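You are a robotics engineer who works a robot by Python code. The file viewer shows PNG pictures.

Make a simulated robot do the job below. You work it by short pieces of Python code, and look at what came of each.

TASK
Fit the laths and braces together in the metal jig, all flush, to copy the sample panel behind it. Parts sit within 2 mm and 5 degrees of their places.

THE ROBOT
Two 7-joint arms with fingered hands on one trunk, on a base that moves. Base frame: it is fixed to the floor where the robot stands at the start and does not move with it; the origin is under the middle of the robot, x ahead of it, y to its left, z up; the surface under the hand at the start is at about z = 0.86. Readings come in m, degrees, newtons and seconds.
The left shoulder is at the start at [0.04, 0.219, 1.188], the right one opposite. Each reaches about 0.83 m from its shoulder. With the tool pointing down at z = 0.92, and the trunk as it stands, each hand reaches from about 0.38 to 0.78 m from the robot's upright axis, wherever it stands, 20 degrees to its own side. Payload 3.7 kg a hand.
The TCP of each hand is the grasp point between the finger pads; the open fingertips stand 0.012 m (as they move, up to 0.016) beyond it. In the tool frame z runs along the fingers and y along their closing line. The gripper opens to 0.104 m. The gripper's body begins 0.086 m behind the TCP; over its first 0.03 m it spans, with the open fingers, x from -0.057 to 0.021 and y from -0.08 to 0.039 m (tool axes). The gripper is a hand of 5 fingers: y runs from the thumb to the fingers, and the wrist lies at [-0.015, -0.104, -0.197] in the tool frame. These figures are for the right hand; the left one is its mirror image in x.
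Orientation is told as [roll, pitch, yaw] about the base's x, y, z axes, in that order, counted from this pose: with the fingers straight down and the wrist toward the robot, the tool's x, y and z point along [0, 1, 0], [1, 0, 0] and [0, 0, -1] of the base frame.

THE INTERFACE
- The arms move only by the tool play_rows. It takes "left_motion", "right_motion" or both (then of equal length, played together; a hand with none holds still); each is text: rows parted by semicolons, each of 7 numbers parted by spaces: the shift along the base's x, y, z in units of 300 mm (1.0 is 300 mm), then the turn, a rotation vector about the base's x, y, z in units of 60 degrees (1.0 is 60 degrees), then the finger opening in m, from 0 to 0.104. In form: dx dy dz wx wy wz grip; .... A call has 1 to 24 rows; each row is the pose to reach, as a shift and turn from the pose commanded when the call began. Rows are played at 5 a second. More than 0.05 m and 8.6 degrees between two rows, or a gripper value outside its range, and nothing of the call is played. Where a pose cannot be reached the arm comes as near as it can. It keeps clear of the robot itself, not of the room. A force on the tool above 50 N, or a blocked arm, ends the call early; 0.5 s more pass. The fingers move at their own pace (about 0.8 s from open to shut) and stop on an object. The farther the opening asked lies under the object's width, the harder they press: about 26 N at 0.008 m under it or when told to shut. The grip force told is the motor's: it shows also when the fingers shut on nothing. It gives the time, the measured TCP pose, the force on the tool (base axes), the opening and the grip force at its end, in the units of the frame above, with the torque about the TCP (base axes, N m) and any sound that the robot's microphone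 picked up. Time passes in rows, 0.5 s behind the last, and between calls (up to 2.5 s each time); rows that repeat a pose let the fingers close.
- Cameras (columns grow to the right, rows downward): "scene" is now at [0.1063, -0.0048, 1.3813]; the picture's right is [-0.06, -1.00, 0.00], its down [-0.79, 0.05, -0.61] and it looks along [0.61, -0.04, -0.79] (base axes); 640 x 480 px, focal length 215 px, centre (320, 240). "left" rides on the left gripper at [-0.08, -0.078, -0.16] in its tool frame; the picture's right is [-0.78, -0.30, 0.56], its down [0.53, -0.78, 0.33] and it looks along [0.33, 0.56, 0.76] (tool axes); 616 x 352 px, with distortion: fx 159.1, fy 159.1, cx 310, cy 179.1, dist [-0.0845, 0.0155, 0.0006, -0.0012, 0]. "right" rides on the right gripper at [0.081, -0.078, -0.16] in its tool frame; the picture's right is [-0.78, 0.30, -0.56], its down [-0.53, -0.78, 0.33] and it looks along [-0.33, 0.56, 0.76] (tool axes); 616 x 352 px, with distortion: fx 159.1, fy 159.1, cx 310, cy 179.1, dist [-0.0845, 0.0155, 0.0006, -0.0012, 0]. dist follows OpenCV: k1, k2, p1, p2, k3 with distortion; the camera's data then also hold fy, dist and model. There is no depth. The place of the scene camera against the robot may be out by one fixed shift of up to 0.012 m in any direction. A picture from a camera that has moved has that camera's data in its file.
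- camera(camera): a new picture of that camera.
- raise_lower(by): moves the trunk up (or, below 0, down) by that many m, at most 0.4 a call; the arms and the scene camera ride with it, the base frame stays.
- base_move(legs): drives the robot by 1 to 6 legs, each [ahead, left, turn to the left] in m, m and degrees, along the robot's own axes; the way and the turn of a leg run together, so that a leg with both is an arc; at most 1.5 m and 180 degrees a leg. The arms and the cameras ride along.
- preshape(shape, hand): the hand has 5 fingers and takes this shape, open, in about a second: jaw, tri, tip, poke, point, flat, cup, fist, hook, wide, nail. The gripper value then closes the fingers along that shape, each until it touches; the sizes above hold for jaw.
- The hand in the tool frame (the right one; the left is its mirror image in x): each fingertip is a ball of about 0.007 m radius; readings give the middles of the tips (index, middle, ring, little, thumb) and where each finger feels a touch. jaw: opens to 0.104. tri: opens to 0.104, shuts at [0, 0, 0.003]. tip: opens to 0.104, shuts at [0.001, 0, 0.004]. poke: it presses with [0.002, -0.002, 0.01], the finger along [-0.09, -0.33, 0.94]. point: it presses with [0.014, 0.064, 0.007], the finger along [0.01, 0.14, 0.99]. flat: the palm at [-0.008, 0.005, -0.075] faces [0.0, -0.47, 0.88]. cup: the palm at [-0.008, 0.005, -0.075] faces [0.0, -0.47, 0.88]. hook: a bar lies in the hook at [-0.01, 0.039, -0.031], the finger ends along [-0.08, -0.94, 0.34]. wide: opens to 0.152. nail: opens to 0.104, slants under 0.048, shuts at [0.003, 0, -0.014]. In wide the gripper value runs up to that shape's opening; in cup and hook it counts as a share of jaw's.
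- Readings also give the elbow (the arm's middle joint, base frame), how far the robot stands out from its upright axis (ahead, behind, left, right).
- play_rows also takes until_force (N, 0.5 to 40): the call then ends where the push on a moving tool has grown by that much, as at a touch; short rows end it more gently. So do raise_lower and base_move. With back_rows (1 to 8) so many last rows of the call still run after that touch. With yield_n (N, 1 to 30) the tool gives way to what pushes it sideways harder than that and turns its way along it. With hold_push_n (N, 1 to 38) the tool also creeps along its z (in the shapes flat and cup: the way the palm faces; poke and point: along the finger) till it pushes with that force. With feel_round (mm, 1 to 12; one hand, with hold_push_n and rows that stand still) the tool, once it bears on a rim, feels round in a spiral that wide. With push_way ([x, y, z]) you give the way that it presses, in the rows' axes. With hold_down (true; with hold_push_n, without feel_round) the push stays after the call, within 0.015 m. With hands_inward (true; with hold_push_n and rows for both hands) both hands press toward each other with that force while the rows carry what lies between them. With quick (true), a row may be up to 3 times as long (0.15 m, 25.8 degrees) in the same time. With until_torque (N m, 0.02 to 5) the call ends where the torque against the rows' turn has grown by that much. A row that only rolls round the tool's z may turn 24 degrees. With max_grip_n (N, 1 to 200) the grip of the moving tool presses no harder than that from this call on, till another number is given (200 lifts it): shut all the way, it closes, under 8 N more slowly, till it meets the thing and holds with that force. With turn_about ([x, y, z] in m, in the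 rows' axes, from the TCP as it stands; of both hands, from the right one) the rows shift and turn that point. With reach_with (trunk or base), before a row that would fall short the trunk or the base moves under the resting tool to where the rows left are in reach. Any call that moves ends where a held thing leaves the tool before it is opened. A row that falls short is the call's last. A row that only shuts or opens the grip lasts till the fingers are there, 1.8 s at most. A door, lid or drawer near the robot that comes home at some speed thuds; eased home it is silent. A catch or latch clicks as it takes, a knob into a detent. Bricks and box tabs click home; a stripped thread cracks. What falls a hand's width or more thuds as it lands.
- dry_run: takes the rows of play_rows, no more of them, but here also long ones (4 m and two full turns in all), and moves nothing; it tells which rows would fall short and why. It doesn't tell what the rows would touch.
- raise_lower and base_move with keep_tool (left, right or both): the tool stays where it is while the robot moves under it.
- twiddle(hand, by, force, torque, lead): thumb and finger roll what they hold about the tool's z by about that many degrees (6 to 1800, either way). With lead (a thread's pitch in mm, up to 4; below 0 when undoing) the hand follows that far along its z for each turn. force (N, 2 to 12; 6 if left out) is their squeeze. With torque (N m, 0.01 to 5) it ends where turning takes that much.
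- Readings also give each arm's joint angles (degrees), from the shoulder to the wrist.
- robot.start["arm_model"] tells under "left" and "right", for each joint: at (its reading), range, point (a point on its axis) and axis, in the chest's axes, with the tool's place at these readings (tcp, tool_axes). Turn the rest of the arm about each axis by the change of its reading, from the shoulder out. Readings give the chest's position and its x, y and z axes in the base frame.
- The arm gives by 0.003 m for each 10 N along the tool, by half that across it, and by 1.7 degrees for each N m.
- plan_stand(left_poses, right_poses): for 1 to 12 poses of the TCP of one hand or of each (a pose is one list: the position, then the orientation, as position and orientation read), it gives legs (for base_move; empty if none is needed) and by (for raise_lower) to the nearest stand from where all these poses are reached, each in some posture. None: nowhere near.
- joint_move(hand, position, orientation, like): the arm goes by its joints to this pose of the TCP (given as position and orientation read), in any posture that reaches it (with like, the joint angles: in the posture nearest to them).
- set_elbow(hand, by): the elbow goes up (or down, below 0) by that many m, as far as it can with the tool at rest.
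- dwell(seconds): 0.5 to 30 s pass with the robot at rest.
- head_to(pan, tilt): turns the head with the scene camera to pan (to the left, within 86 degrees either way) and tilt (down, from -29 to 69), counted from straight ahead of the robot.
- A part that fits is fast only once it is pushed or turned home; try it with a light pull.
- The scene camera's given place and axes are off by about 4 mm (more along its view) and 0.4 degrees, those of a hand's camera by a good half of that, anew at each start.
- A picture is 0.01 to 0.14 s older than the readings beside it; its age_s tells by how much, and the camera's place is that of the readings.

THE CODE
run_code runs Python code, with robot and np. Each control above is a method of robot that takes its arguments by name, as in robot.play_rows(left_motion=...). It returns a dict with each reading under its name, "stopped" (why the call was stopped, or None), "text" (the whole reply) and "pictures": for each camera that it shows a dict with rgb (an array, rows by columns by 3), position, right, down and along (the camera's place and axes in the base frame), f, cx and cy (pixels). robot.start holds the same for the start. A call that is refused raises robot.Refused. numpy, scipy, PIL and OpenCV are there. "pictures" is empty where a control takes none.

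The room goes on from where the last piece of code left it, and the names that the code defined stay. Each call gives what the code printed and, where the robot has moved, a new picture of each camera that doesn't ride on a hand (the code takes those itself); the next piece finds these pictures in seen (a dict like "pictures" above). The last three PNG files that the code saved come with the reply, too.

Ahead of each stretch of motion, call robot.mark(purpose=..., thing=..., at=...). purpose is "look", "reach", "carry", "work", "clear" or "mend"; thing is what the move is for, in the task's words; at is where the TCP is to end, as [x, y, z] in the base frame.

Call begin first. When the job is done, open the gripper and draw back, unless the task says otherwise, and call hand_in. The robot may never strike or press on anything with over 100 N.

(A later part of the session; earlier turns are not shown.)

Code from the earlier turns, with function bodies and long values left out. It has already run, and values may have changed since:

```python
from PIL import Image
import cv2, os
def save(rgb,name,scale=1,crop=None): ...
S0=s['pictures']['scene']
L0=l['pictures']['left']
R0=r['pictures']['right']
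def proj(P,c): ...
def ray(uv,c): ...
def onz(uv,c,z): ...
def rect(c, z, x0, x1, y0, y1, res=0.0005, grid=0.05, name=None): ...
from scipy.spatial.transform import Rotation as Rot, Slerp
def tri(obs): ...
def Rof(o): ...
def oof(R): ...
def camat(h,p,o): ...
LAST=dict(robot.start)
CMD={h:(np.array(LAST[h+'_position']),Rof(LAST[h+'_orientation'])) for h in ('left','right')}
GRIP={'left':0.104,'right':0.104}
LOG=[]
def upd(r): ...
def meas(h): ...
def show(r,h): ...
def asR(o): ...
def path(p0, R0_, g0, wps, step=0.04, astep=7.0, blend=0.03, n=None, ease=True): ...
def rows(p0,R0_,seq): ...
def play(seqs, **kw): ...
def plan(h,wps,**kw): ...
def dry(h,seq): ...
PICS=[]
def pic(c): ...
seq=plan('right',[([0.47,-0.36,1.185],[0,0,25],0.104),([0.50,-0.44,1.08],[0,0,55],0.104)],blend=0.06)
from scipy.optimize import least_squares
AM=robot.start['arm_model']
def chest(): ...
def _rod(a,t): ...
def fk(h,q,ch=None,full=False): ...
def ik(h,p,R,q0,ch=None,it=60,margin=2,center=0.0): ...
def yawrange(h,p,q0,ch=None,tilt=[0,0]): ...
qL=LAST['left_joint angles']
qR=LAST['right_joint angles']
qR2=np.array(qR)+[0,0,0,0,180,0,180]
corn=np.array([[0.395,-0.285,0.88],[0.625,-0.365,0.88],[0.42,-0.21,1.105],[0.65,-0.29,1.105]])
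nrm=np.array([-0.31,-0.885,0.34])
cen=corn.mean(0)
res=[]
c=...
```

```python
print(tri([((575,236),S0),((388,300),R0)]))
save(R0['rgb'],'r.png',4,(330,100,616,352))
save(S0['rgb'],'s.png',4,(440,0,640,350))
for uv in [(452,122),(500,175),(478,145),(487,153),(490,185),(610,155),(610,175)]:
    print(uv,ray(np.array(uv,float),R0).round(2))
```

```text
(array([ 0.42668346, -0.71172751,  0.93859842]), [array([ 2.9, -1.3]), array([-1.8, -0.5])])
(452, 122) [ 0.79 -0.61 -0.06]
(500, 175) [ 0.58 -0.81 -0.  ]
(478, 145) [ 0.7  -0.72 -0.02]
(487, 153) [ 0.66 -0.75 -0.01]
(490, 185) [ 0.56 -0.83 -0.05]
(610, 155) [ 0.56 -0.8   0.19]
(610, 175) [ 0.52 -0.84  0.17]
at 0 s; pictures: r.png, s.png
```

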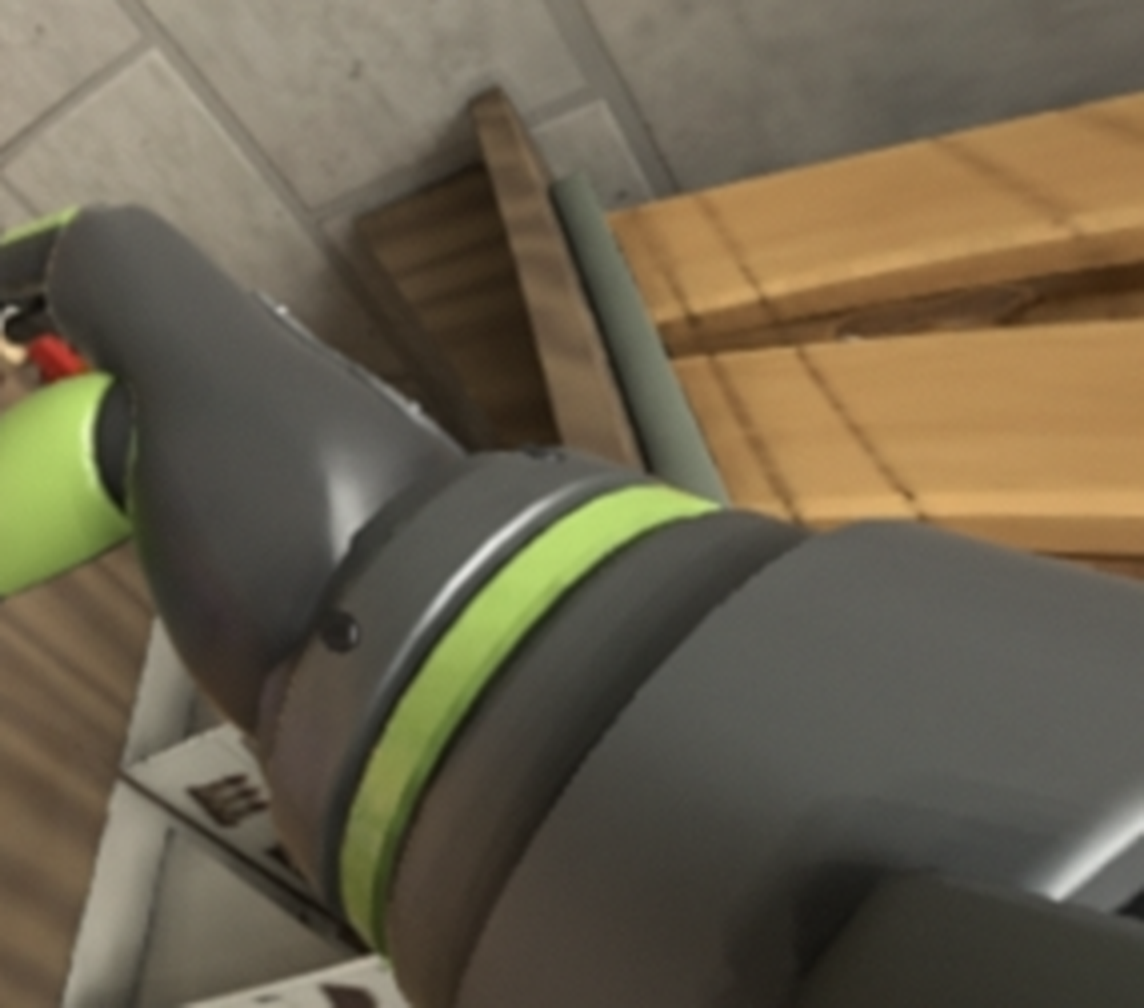

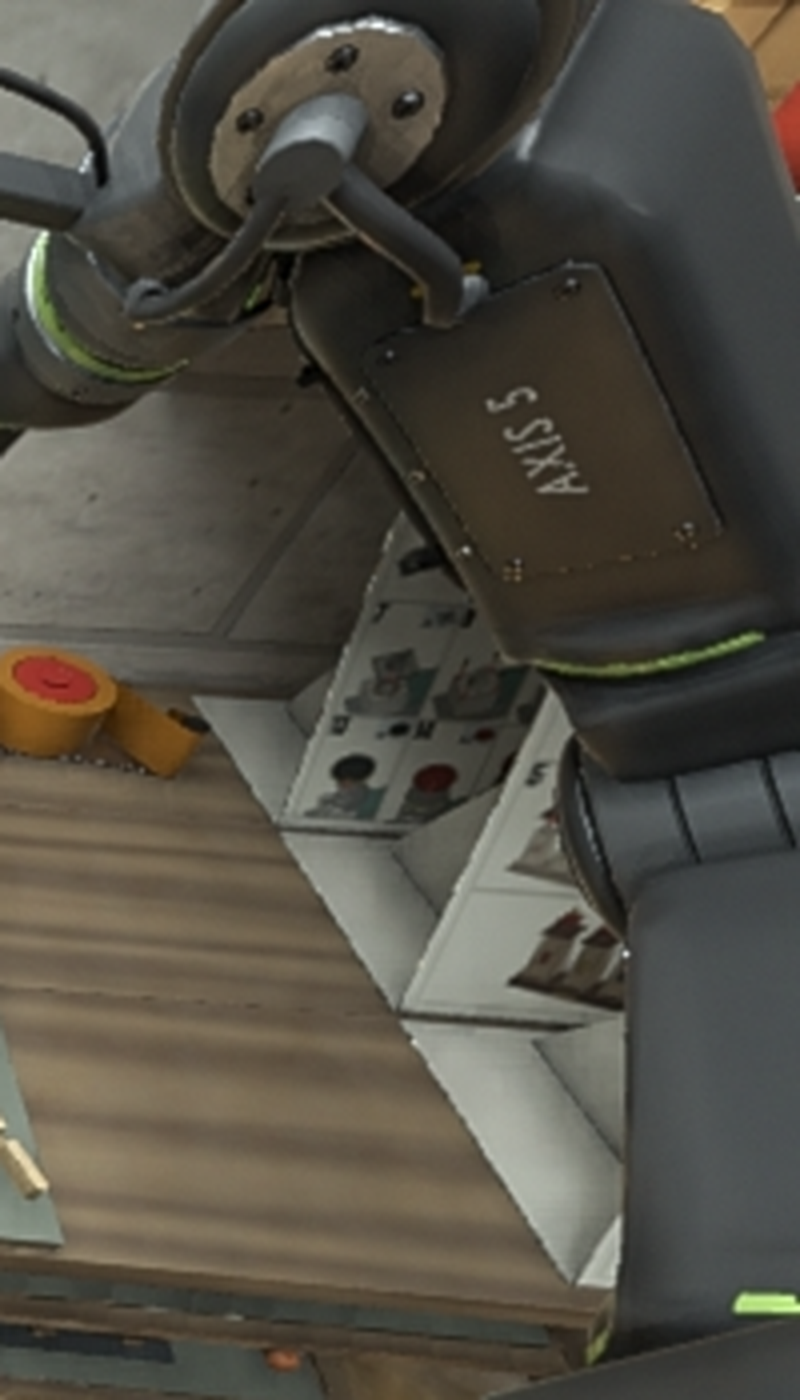

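```python
seq=plan('right',[([0.46,-0.39,1.18],[8,0,0],0.104),([0.47,-0.445,1.085],[15,0,0],0.104)],blend=0.06)
t=dry('right',seq); print(t)
if 'short' not in t.replace('no row would fall short','').replace('none would fall short',''):
    robot.mark(purpose='look',thing='sample panel',at=[0.47,-0.445,1.085])
    r=play({'right':seq})
    R1=pic('right'); save(R1['rgb'],'r.png',2); save(R1['rgb'],'r2.png',4,(0,30,330,300))
```

```text
every row is in reach
right fingertips at the last pose, as now bent (base frame): [[0.528, -0.439, 1.085], [0.529, -0.455, 1.079], [0.529, -0.473, 1.079], [0.527, -0.492, 1.093], [0.411, -0.445, 1.084]]
t 2.9 stop stopped in row 8 (right hand): the force on the tool passed its limit at 56 N (the readings are from after the stop); the commanded pose is now the measured one right [0.4657, -0.3586, 1.1659] [-0.5, -0.9, -0.4] F [0.9, 7.1, 0.3] T [-0.79, 0.01, -0.21] w 0.1038 gf 0.0 q [85.7, 71.2, -49.9, 107.9, -102.7, 93.7, -148.0] {}
at 3 s; hardest force stop 56 N; pictures: scene, r.png, r2.png
```

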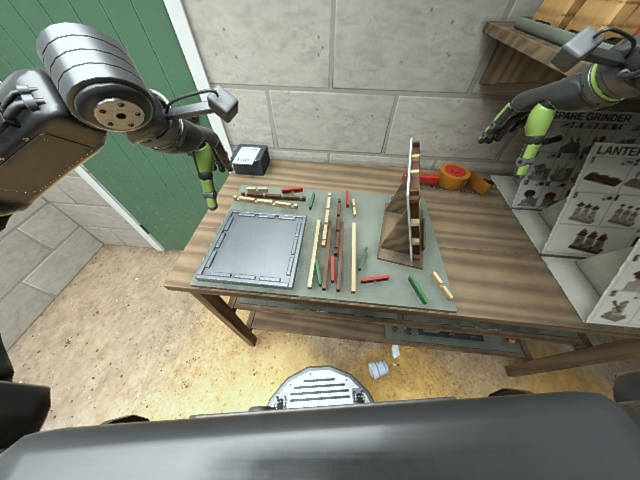

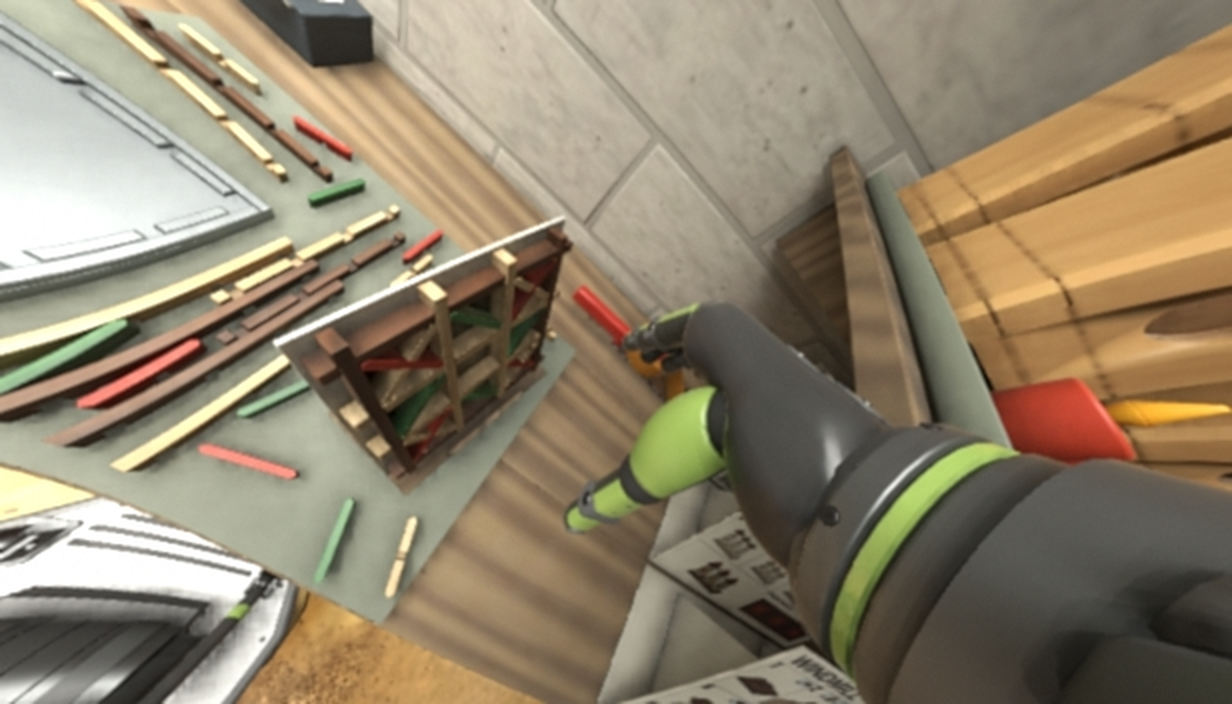

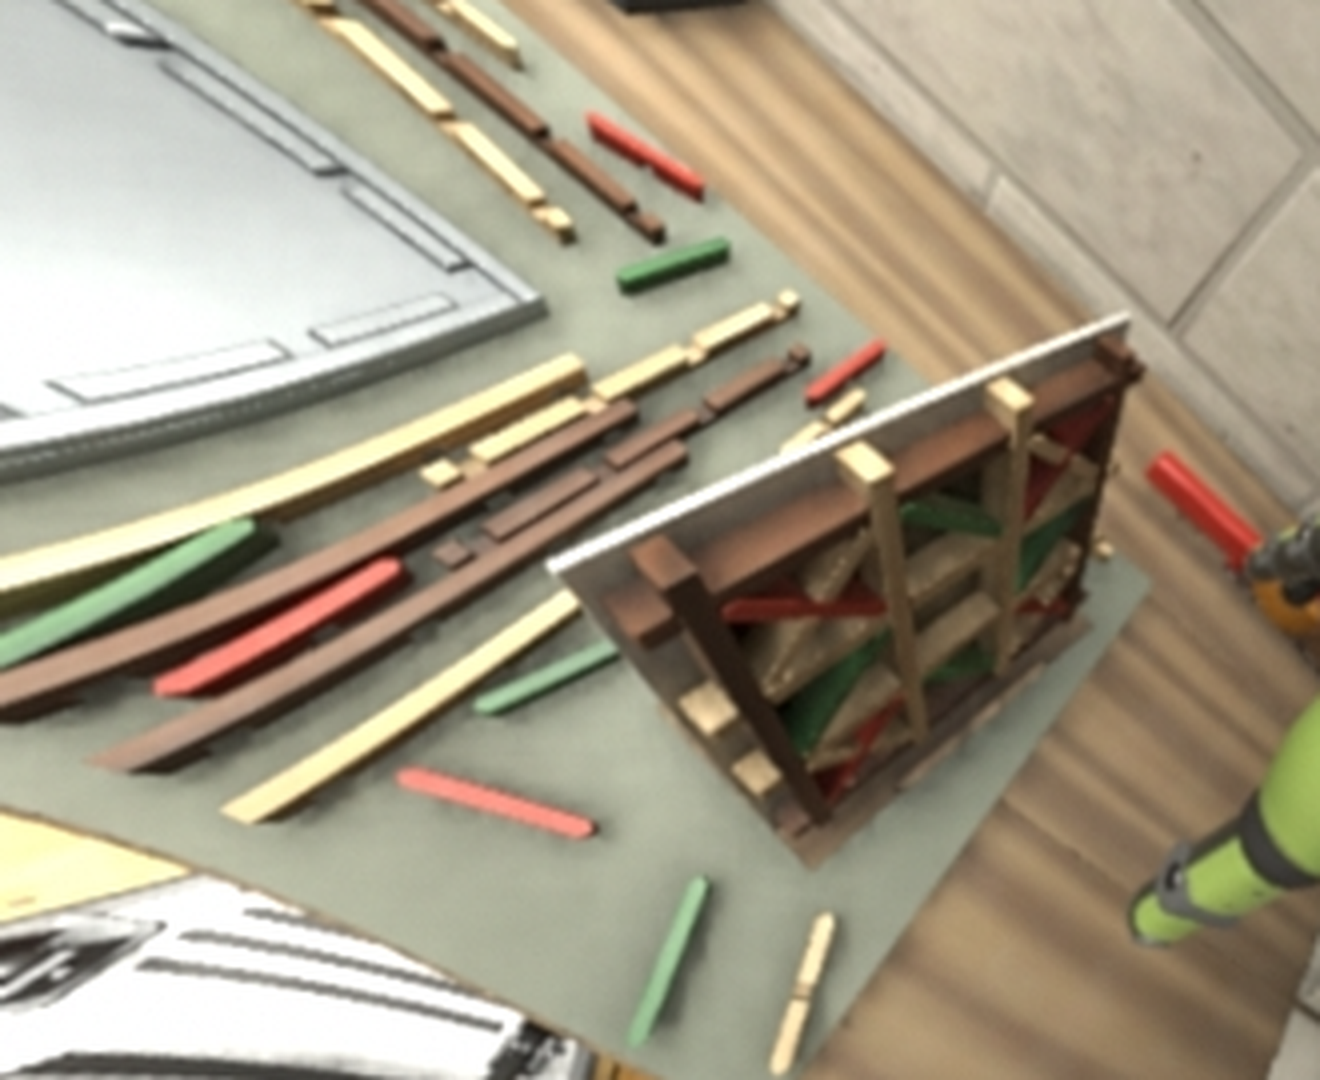

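```python
print(r['text'])
S1=pic('scene')
save(S1['rgb'],'s.png',6,(450,0,640,180))
print(tri([((452,122),R0),((421,74),R1),((488,22),S1)]))
print(tri([((418,154),R0),((388,122),R1),((480,84),S1)]))
print(tri([((482,153),R0),((450,96),R1)]))
pl=fk('right',LAST['right_joint angles'],full=True); print(pl[0],pl[2].round(3))
```

```text
time_s: 2.9
left_position: [0.458, 0.1857, 1.1209]
left_orientation: [-0.3, 0.1, 0.1]
left_wrist_force: [0.1, -0.1, -0.3]
left_ft_torque: [-0.01, -0.01, 0.02]
left_width: 0.1036
left_finger_force: 0.0
left_shape: jaw
left_fingertips: [[-0.0053, 0.058, 0.0032], [0.0109, 0.0591, 0.0032], [0.0279, 0.0595, 0.0007], [0.043, 0.0567, -0.0187], [0.0004, -0.0589, 0.0022]]
left_joint angles: [88.8, 48.7, -61.2, 120.1, 68.2, -100.2, 63.1]
left_elbow: [0.259, 0.4492, 1.1909]
right_position: [0.4657, -0.3586, 1.1659]
right_orientation: [-0.5, -0.9, -0.4]
right_wrist_force: [0.9, 7.1, 0.3]
right_ft_torque: [-0.79, 0.01, -0.21]
right_width: 0.1038
right_finger_force: 0.0
right_shape: jaw
right_fingertips: [[0.0058, 0.0585, 0.0028], [-0.0118, 0.0584, 0.0034], [-0.0285, 0.0589, 0.0004], [-0.0433, 0.0577, -0.0193], [0.0004, -0.0585, 0.0017]]
right_joint angles: [85.7, 71.2, -49.9, 107.9, -102.7, 93.7, -148.0]
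right_elbow: [0.1593, -0.5099, 1.1937]
right joints allow a turn about the tool's z of: [130.0, -20.0]
trunk travel left (down, up): [-0.426, 0.045]
robot x, y, heading: [0.0041, 0.002, 0.2]
stands out: [0.539, 0.325, 0.521, 0.585]
chest position: [0.0013, 0.0017, 1.1886]
chest axes: [[1.0, 0.0045, -0.0018], [-0.0045, 1.0, -0.0015], [0.0018, 0.0015, 1.0]]
head pan, tilt: [-3.4, 52.0]
stops so far: 1, the hardest at 56 N
stopped in row 8 (right hand): the force on the tool passed its limit at 56 N (the readings are from after the stop); the commanded pose is now the measured one
(array([ 0.87996685, -0.48108294,  1.29126049]), [array([0.8, 0.9]), array([-0.5,  1.1]), array([-1.6, -1. ])])
(array([ 0.8950806 , -0.55473303,  1.14995602]), [array([-0.5,  0.8]), array([0.4, 0.5]), array([-0.8, -1.2])])
(array([ 0.74536564, -0.49701078,  1.3193464 ]), [array([ 0.3, -0.1]), array([-0.3,  0.2])])
[ 0.46177849 -0.36116038  1.16754095] [[ 0.039 -0.149  1.189]
 [ 0.039 -0.217  1.19 ]
 [ 0.071 -0.307  1.187]
 [ 0.158 -0.512  1.194]
 [ 0.228 -0.479  1.25 ]
 [ 0.354 -0.374  1.363]
 [ 0.388 -0.374  1.32 ]]
at 3 s; pictures: s.png
```

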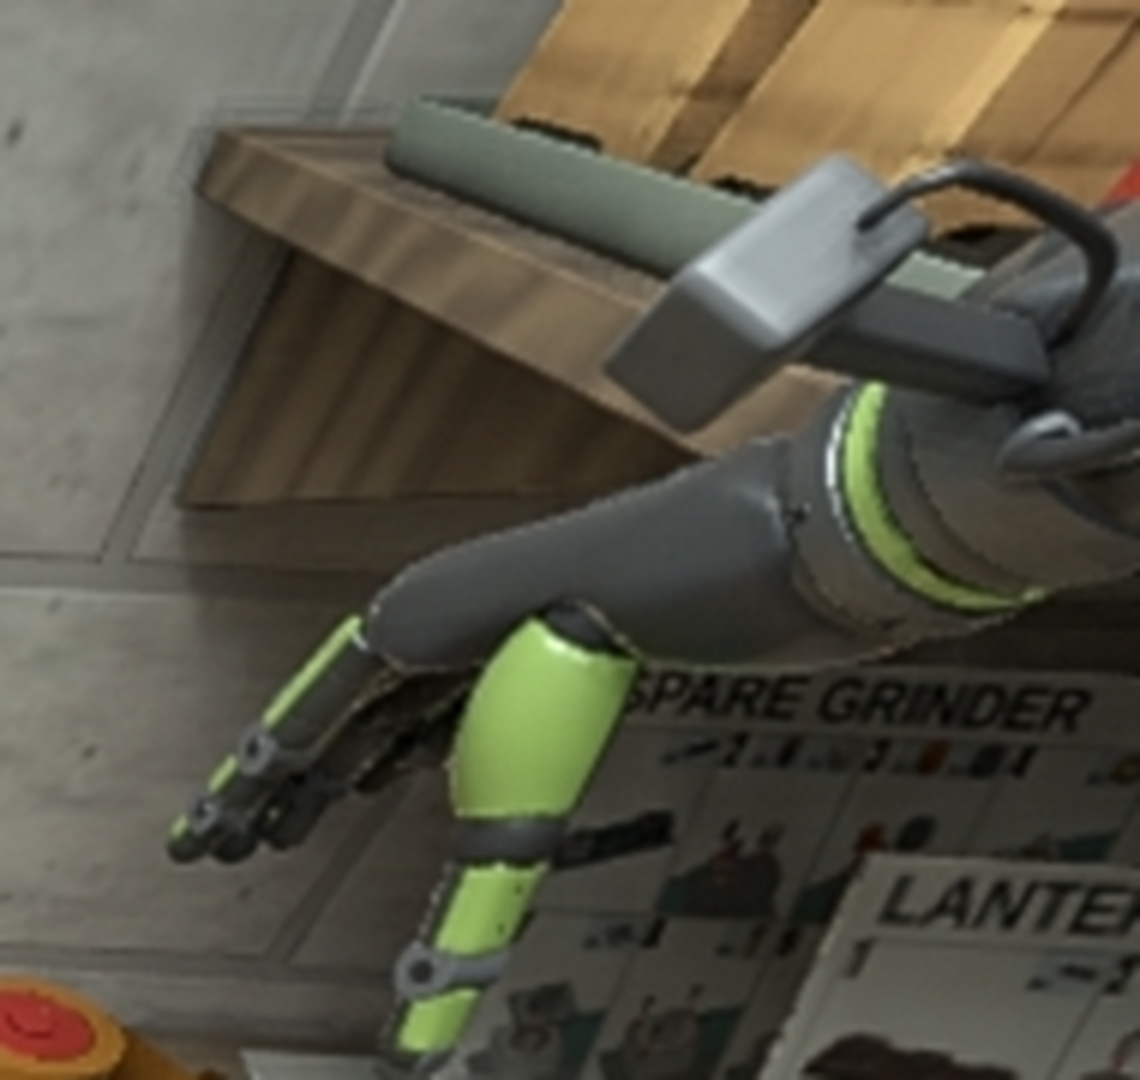

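```python
save(S1['rgb'],'s.png',8,(370,125,440,275))
save(R1['rgb'],'r.png',8,(130,100,295,255))
A=tri([((405.7,194.3),S0),(proj([0.47,-0.277,0.865],R0),R0),((138,171.7),R1)]); print(A)
B=tri([((411.5,137.5),S1),((282,109),R1)]); print(B)
C=tri([((410.2,264),S0),(proj([0.402,-0.267,0.865],R0),R0)]); print(C)
```

```text
(array([ 0.42483225, -0.18665227,  1.10628716]), [array([-2.3, -1. ]), array([1.1, 1.4]), array([0.8, 2.3])])
(array([ 0.64429441, -0.26733431,  1.10880144]), [array([-0.3, -1. ]), array([-0.3,  1.4])])
(array([ 0.40074985, -0.26670073,  0.87535388]), [array([-1.3, -0. ]), array([1. , 0.8])])
at 3 s; pictures: s.png, r.png
```

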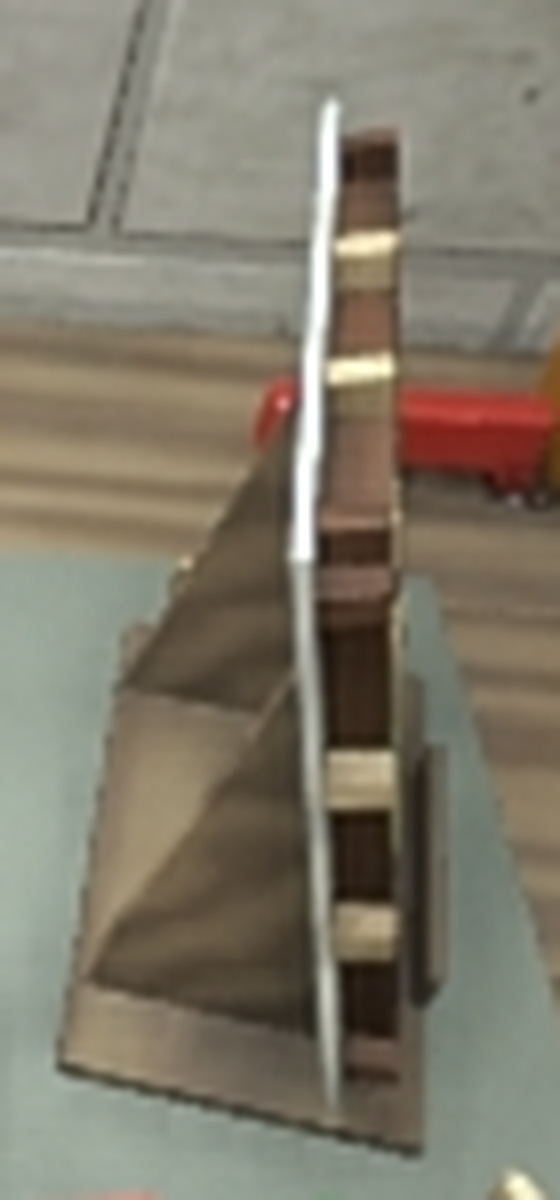

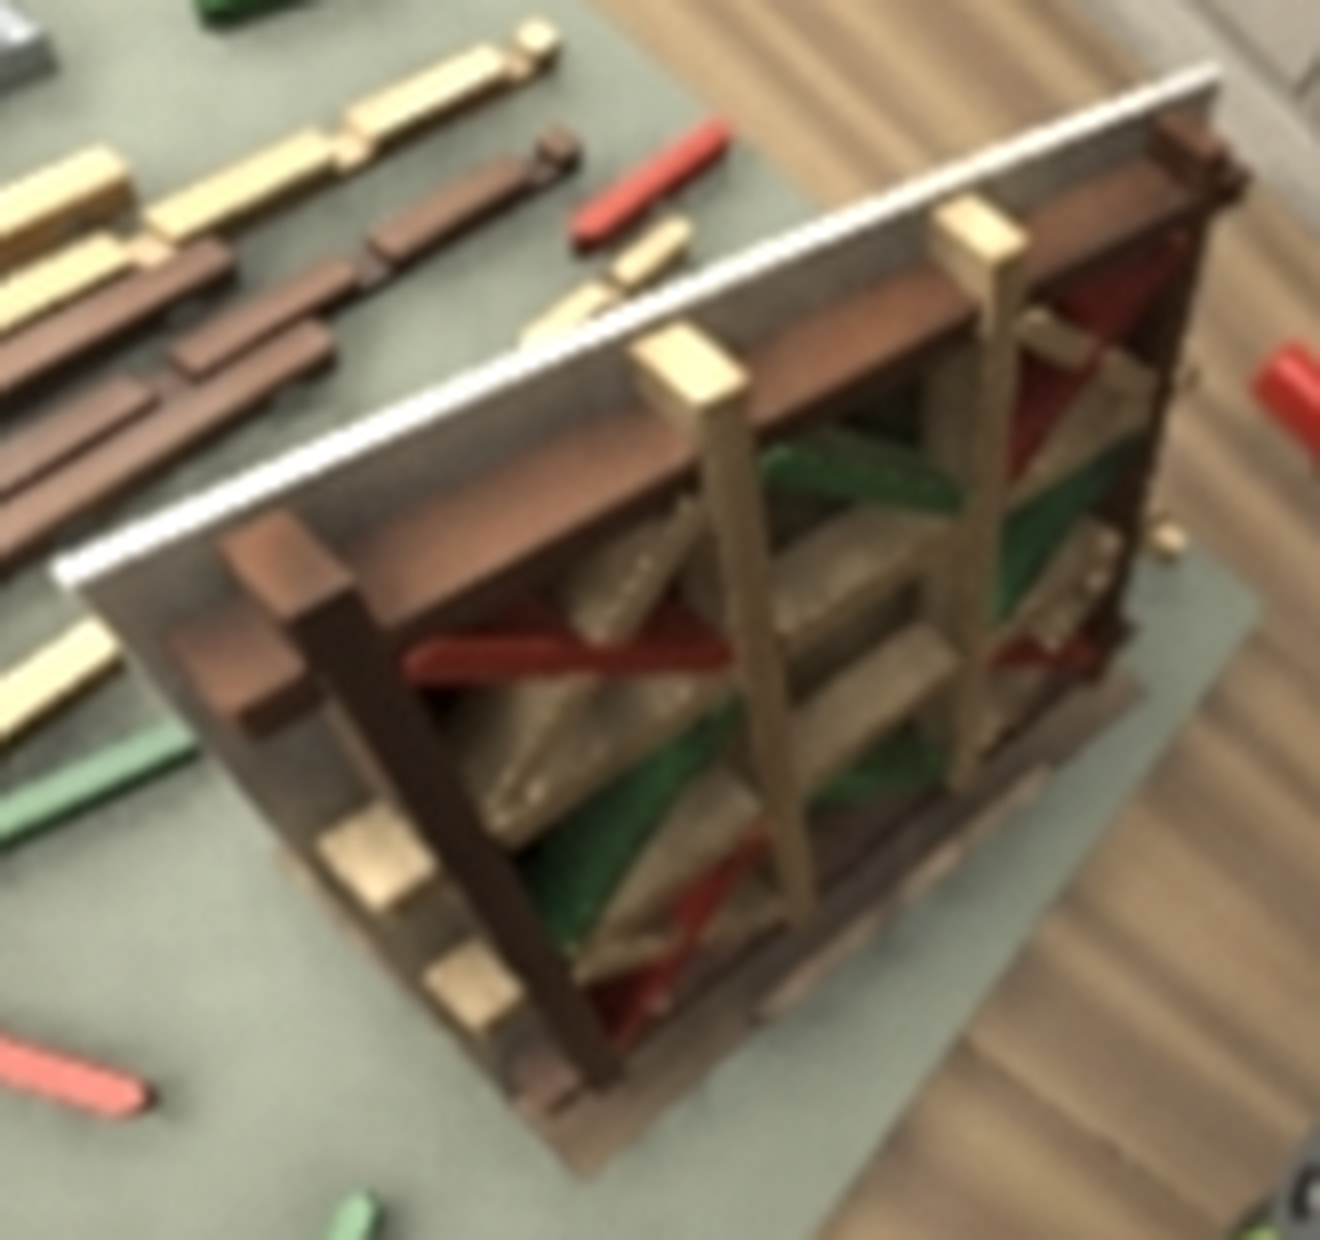

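```python
def cr(u,v): return np.array([130+u/8-0.5,100+v/8-0.5])
# front-face points of the sample: (u right, v up) in m
obs=[((-0.105,0.12),cr(320,605)),((-0.035,0.12),cr(720,395)),((0.035,0.12),cr(1005,255)),((0.105,0.12),cr(1212,160)),
     ((-0.12,0.105),cr(243,722)),((-0.12,0.035),cr(390,912)),((-0.12,-0.035),cr(483,1035)),((-0.12,-0.105),cr(548,1110)),((-0.105,-0.12),cr(612,1085)),
     ((-0.035,-0.105),cr(800,915)),((0.035,-0.105),cr(963,785)),((0.12,0.105),cr(1245,180))]
def f(x):
    R=Rot.from_rotvec(x[:3]).as_matrix()
    return np.concatenate([proj(x[3:]+R@np.array([a,b,0]),R1)-uv for (a,b),uv in obs])
u=np.array([0.94,-0.34,0]); v=np.array([0.11,0.31,0.94]); R_=np.array([u,v,np.cross(u,v)]).T
s=least_squares(f,np.r_[Rot.from_matrix(R_).as_rotvec(),0.53,-0.29,1.0]); print(s.x,np.round(s.fun,1))
RS=Rot.from_rotvec(s.x[:3]).as_matrix(); PS=s.x[3:]; print(RS)
def rectS(c,name):
    a=np.arange(-0.14,0.14,0.0003); U,V=np.meshgrid(a,a[::-1]); P=PS+U[...,None]*RS[:,0]+V[...,None]*RS[:,1]
    uv=np.nan_to_num(proj(P,c),nan=-10).astype(np.float32)
    im=cv2.remap(np.asarray(c['rgb']),uv[...,0],uv[...,1],cv2.INTER_CUBIC); im=(255*(im/255.)**0.6).astype(np.uint8); Image.fromarray(im).save(name)
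rectS(R1,'r.png')
```

```text
[ 1.21575259 -0.20814172 -0.30082511  0.52584994 -0.27887675  0.98323371] [-0.7  0.2 -0.1  0.3  0.2  0.1  0.5 -0.5  0.5 -0.4  0.  -0.2  0.2 -0.4
  0.4  0.8 -0.4  0.9 -0.2 -0.5  0.2 -1.3 -0.4  0.9]
[[ 0.94160885  0.11586192 -0.31614677]
 [-0.33669517  0.31557082 -0.88715918]
 [-0.00302127  0.94180203  0.33615443]]
at 3 s; pictures: r.png
```

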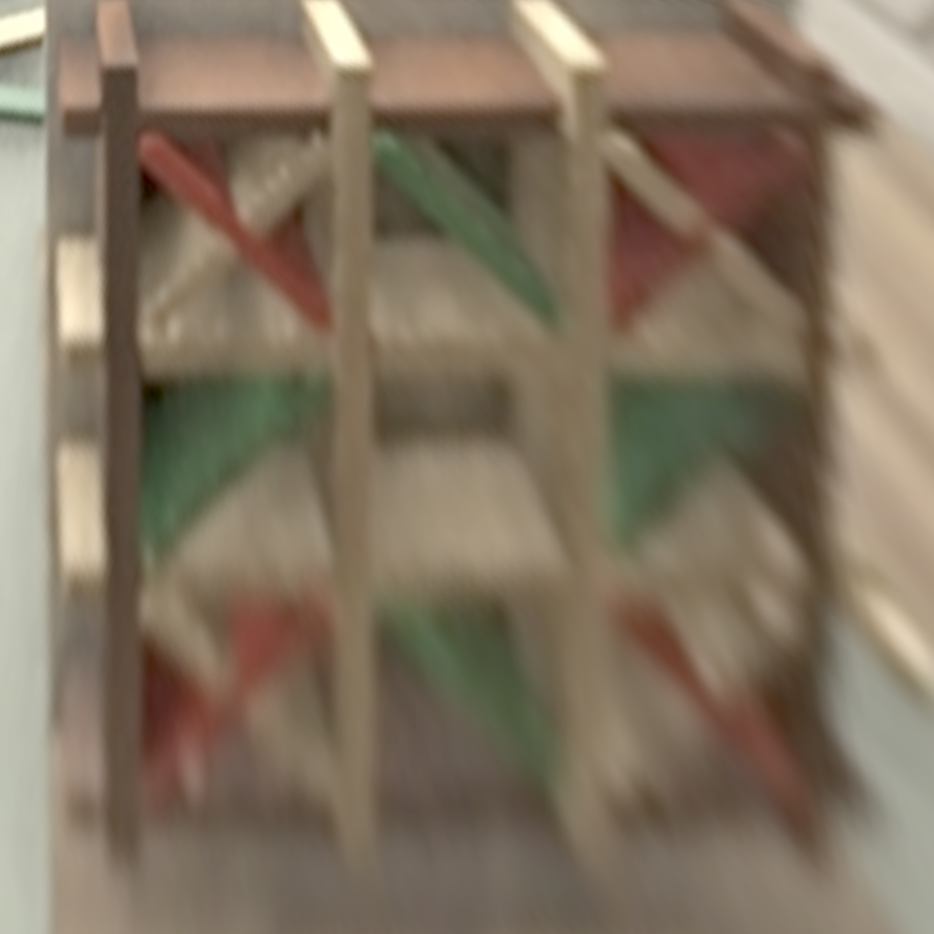

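```python
robot.mark(purpose='mend',thing='right wrist off the wall shelf',at=[0.42,-0.29,1.17])
seq=plan('right',[([0.455,-0.325,1.168],[0,0,0],0.104),([0.42,-0.29,1.17],[0,0,0],0.104)],step=0.025)
print(dry('right',seq))
r=play({'right':seq})
R2=pic('right'); L2=pic('left'); S2=pic('scene')
save(R2['rgb'],'r.png',2)
import shutil,sys
print(shutil.which('gcc'),shutil.which('cc'),shutil.which('clang'),os.cpu_count(),sys.version,cv2.__version__)
for m in ('numba','torch','jax','matplotlib','skimage'):
    try: __import__(m); print(m,'ok')
    except Exception as e: print(m,'no')
```

```text
every row is in reach
right fingertips at the last pose, as now bent (base frame): [[0.476, -0.284, 1.168], [0.477, -0.301, 1.166], [0.477, -0.318, 1.169], [0.475, -0.334, 1.188], [0.359, -0.29, 1.169]]
t 5.1 stop None right [0.4172, -0.2902, 1.1712] [2.3, 0.2, 0.2] F [0.5, 0.2, -0.2] T [0.01, 0.0, -0.01] w 0.1038 gf 0.0 q [87.9, 68.6, -47.9, 120.4, -97.9, 99.7, -132.5] {}
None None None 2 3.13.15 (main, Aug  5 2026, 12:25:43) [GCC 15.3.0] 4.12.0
numba no
torch no
jax no
matplotlib no
skimage no
at 5 s; pictures: scene, r.png
```

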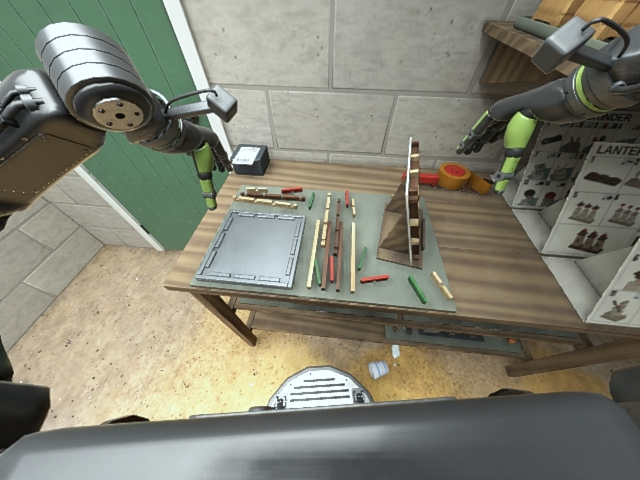

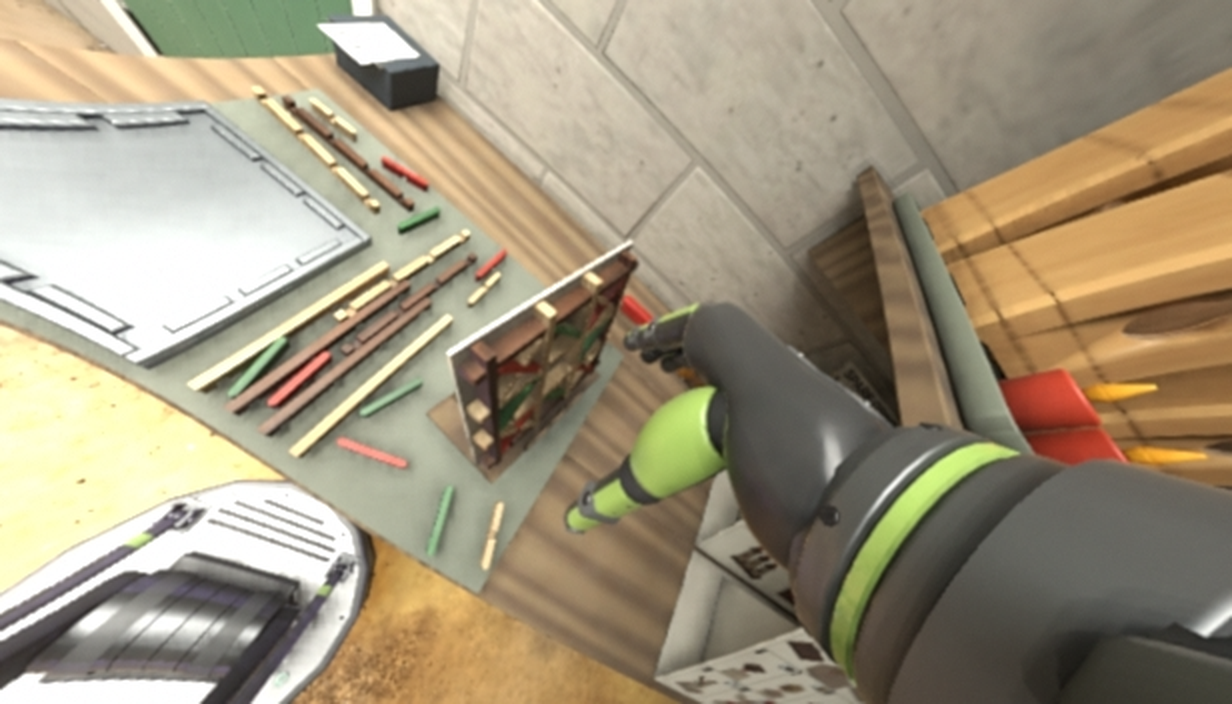

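```python
CMD['right']=meas('right'); CMD['left']=meas('left')
JC=np.array([0.497,0.172]); JA=-8.5
def jw(X,Y,z=0.88):
    a=np.radians(JA); return np.array([JC[0]+X*np.cos(a)-Y*np.sin(a),JC[1]+X*np.sin(a)+Y*np.cos(a),z])
picks={'B3':(0.688,0.168,-13),'B4':(0.715,0.14,-8.5),'B1':(0.62,-0.05,-99),'B2':(0.626,-0.088,-99),'U1':(0.468,-0.003,-99),'U4':(0.45,-0.115,-99),'W1':(0.76,0.205,-5),'W2':(0.645,-0.143,-94),'R1':(0.748,0.072,7),'R2':(0.69,-0.127,-96),'R3':(0.40,-0.047,-93),'R4':(0.367,-0.16,4),'G1':(0.687,0,-100),'G2':(0.393,-0.008,-83),'G3':(0.43,-0.14,-115),'G4':(0.335,-0.263,-76),'W4':(0.335,-0.33,-77)}
T={k:(np.array([x,y,0.88]),w) for k,(x,y,w) in picks.items()}
for nm,X,Y,w in [('Ln',-0.105,0,-8.5),('Lf',0.105,0,-8.5),('Ul',0,0.105,-98.5),('Ur',0,-0.105,-98.5)]+[(f'c{i}{j}{w>0:d}',0.07*i,0.07*j,w) for i in(-1,1) for j in(-1,1) for w in(36.5,-53.5)]:
    T[nm]=(jw(X,Y),w)
WR={h:AM[h]['R'].T@(AM[h]['P'][5]-np.array(AM[h]['tcp'])) for h in AM}; print(WR)
for j4 in (2,15,30,60,120,135,144):
    q=np.array(qL,float); q[3]=j4; pts=fk('left',q,full=True)[2]; print(j4,np.linalg.norm(pts[5]-pts[1]).round(3),end='; ')
def chs(x,y,hd,dz): return np.array([x,y,1.188+dz]),Rot.from_euler('z',hd,degrees=True).as_matrix()
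res=[]
for x in np.arange(0,0.081,0.02):
  for y in np.arange(-0.2,0.06,0.025):
    for hd in range(-45,1,5):
      for dz in(-0.06,-0.03,0,0.03):
        cp,cR=chs(x,y,hd,dz); sh=cp+cR@AM['left']['P'][1]
        d={k:np.linalg.norm(p+Rof([0,0,w])@WR['left']-sh) for k,(p,w) in T.items()}
        bad=[k for k in d if d[k]>0.595 or d[k]<0.25]
        res.append((len(bad),abs(hd)/100+abs(y)+x,round(x,2),round(y,3),hd,dz,bad,round(min(d.values()),3),round(max(d.values()),3)))
res.sort(key=lambda a:a[:2]); print()
for a in res[:15]: print(a)
```

```text
{'left': array([ 0.01493734, -0.10448047, -0.19718092]), 'right': array([-0.01491971, -0.10439049, -0.19727559])}
2 0.611; 15 0.61; 30 0.6; 60 0.549; 120 0.34; 135 0.271; 144 0.228; 
(1, np.float64(0.33), np.float64(0.08), np.float64(-0.15), -10, 0.03, ['c-1-11'], np.float64(0.221), np.float64(0.585))
(1, np.float64(0.35500000000000004), np.float64(0.08), np.float64(-0.175), -10, 0.03, ['c-1-11'], np.float64(0.223), np.float64(0.586))
(1, np.float64(0.36000000000000004), np.float64(0.06), np.float64(-0.15), -15, 0.03, ['c-1-11'], np.float64(0.223), np.float64(0.587))
(1, np.float64(0.36500000000000005), np.float64(0.04), np.float64(-0.125), -20, 0.03, ['c-1-11'], np.float64(0.225), np.float64(0.591))
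(1, np.float64(0.385), np.float64(0.06), np.float64(-0.175), -15, 0.03, ['c-1-11'], np.float64(0.226), np.float64(0.589))
(1, np.float64(0.39), np.float64(0.04), np.float64(-0.15), -20, 0, ['c-1-11'], np.float64(0.208), np.float64(0.584))
(1, np.float64(0.39), np.float64(0.04), np.float64(-0.15), -20, 0.03, ['c-1-11'], np.float64(0.226), np.float64(0.59))
(1, np.float64(0.395), np.float64(0.02), np.float64(-0.125), -25, 0.03, ['c-1-11'], np.float64(0.228), np.float64(0.593))
(1, np.float64(0.41000000000000003), np.float64(0.06), np.float64(-0.15), -20, 0.03, ['c-1-11'], np.float64(0.211), np.float64(0.571))
(1, np.float64(0.42000000000000004), np.float64(0.02), np.float64(-0.15), -25, 0.03, ['c-1-11'], np.float64(0.23), np.float64(0.595))
(1, np.float64(0.42500000000000004), np.float64(0.0), np.float64(-0.125), -30, 0, ['c-1-11'], np.float64(0.215), np.float64(0.591))
(1, np.float64(0.44), np.float64(0.04), np.float64(-0.15), -25, 0.03, ['c-1-11'], np.float64(0.214), np.float64(0.575))
(1, np.float64(0.44500000000000006), np.float64(0.02), np.float64(-0.125), -30, 0.03, ['c-1-11'], np.float64(0.216), np.float64(0.578))
(1, np.float64(0.45), np.float64(0.0), np.float64(-0.1), -35, 0.03, ['c-1-11'], np.float64(0.22), np.float64(0.583))
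(1, np.float64(0.475), np.float64(0.0), np.float64(-0.125), -35, 0.03, ['c-1-11'], np.float64(0.222), np.float64(0.585))
at 5 s; pictures: none, as the robot has not moved
```

```python
robot.mark(purpose='look',thing='wall shelf beside the right arm',at=list(CMD['right'][0]))
r=upd(robot.head_to(pan=-65,tilt=30))
S3=pic('scene'); print(S3['position'],S3['along']); save(S3['rgb'],'s.png',2)
```

```text
[ 0.066  -0.0914  1.419 ] [ 0.3687 -0.7834 -0.5004]
at 7 s; pictures: scene, s.png
```

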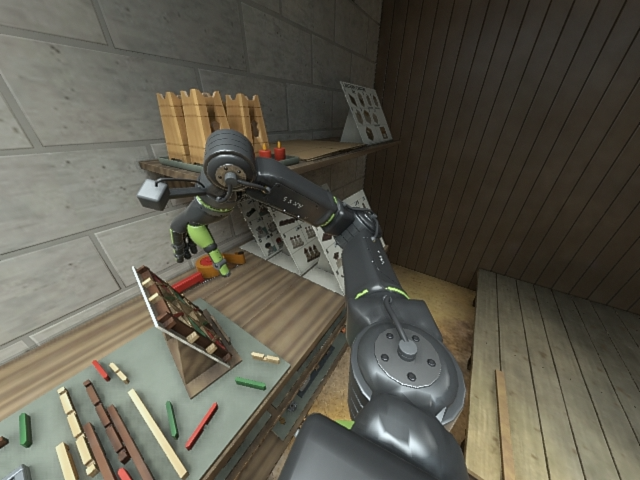

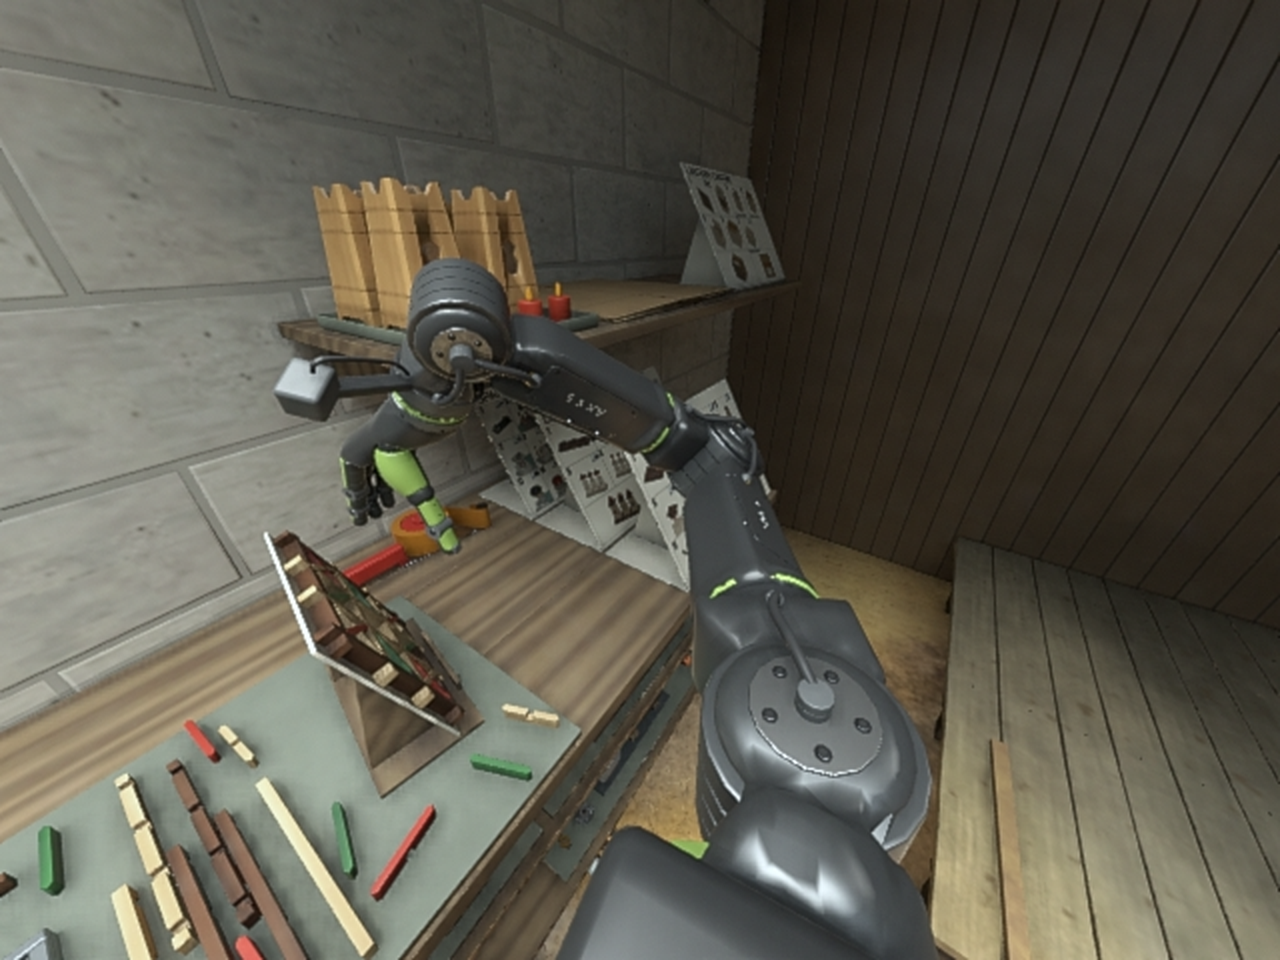

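```python
for uv in [(140,162),(302,164),(350,152),(400,141)]: print(uv,onz(np.array(uv,float),S3,1.29).round(3))
for z in(0.45,0.75,0.86):
    print(z,[onz(np.array(uv,float),S3,z).round(2).tolist() for uv in [(478,269),(471,380),(466,468),(630,310)]])
# base top: bolts seen in R0, R2 and the scene picture
save(S2['rgb'],'s.png',4,(170,270,430,420))
save(R2['rgb'],'r.png',4,(0,200,260,350))
save(L2['rgb'],'l.png',4,(380,210,616,352))
```

```text
(140, 162) [ 0.897 -0.498  1.29 ]
(302, 164) [ 0.412 -0.695  1.29 ]
(350, 152) [ 0.359 -1.004  1.29 ]
(400, 141) [ 0.233 -1.566  1.29 ]
0.45 [[-0.45, -1.72, 0.45], [-0.31, -0.81, 0.45], [-0.26, -0.5, 0.45], [-1.18, -1.65, 0.45]]
0.75 [[-0.29, -1.22, 0.75], [-0.19, -0.59, 0.75], [-0.16, -0.37, 0.75], [-0.8, -1.16, 0.75]]
0.86 [[-0.23, -1.03, 0.86], [-0.15, -0.51, 0.86], [-0.12, -0.33, 0.86], [-0.66, -0.99, 0.86]]
at 7 s; pictures: s.png, r.png, l.png
```

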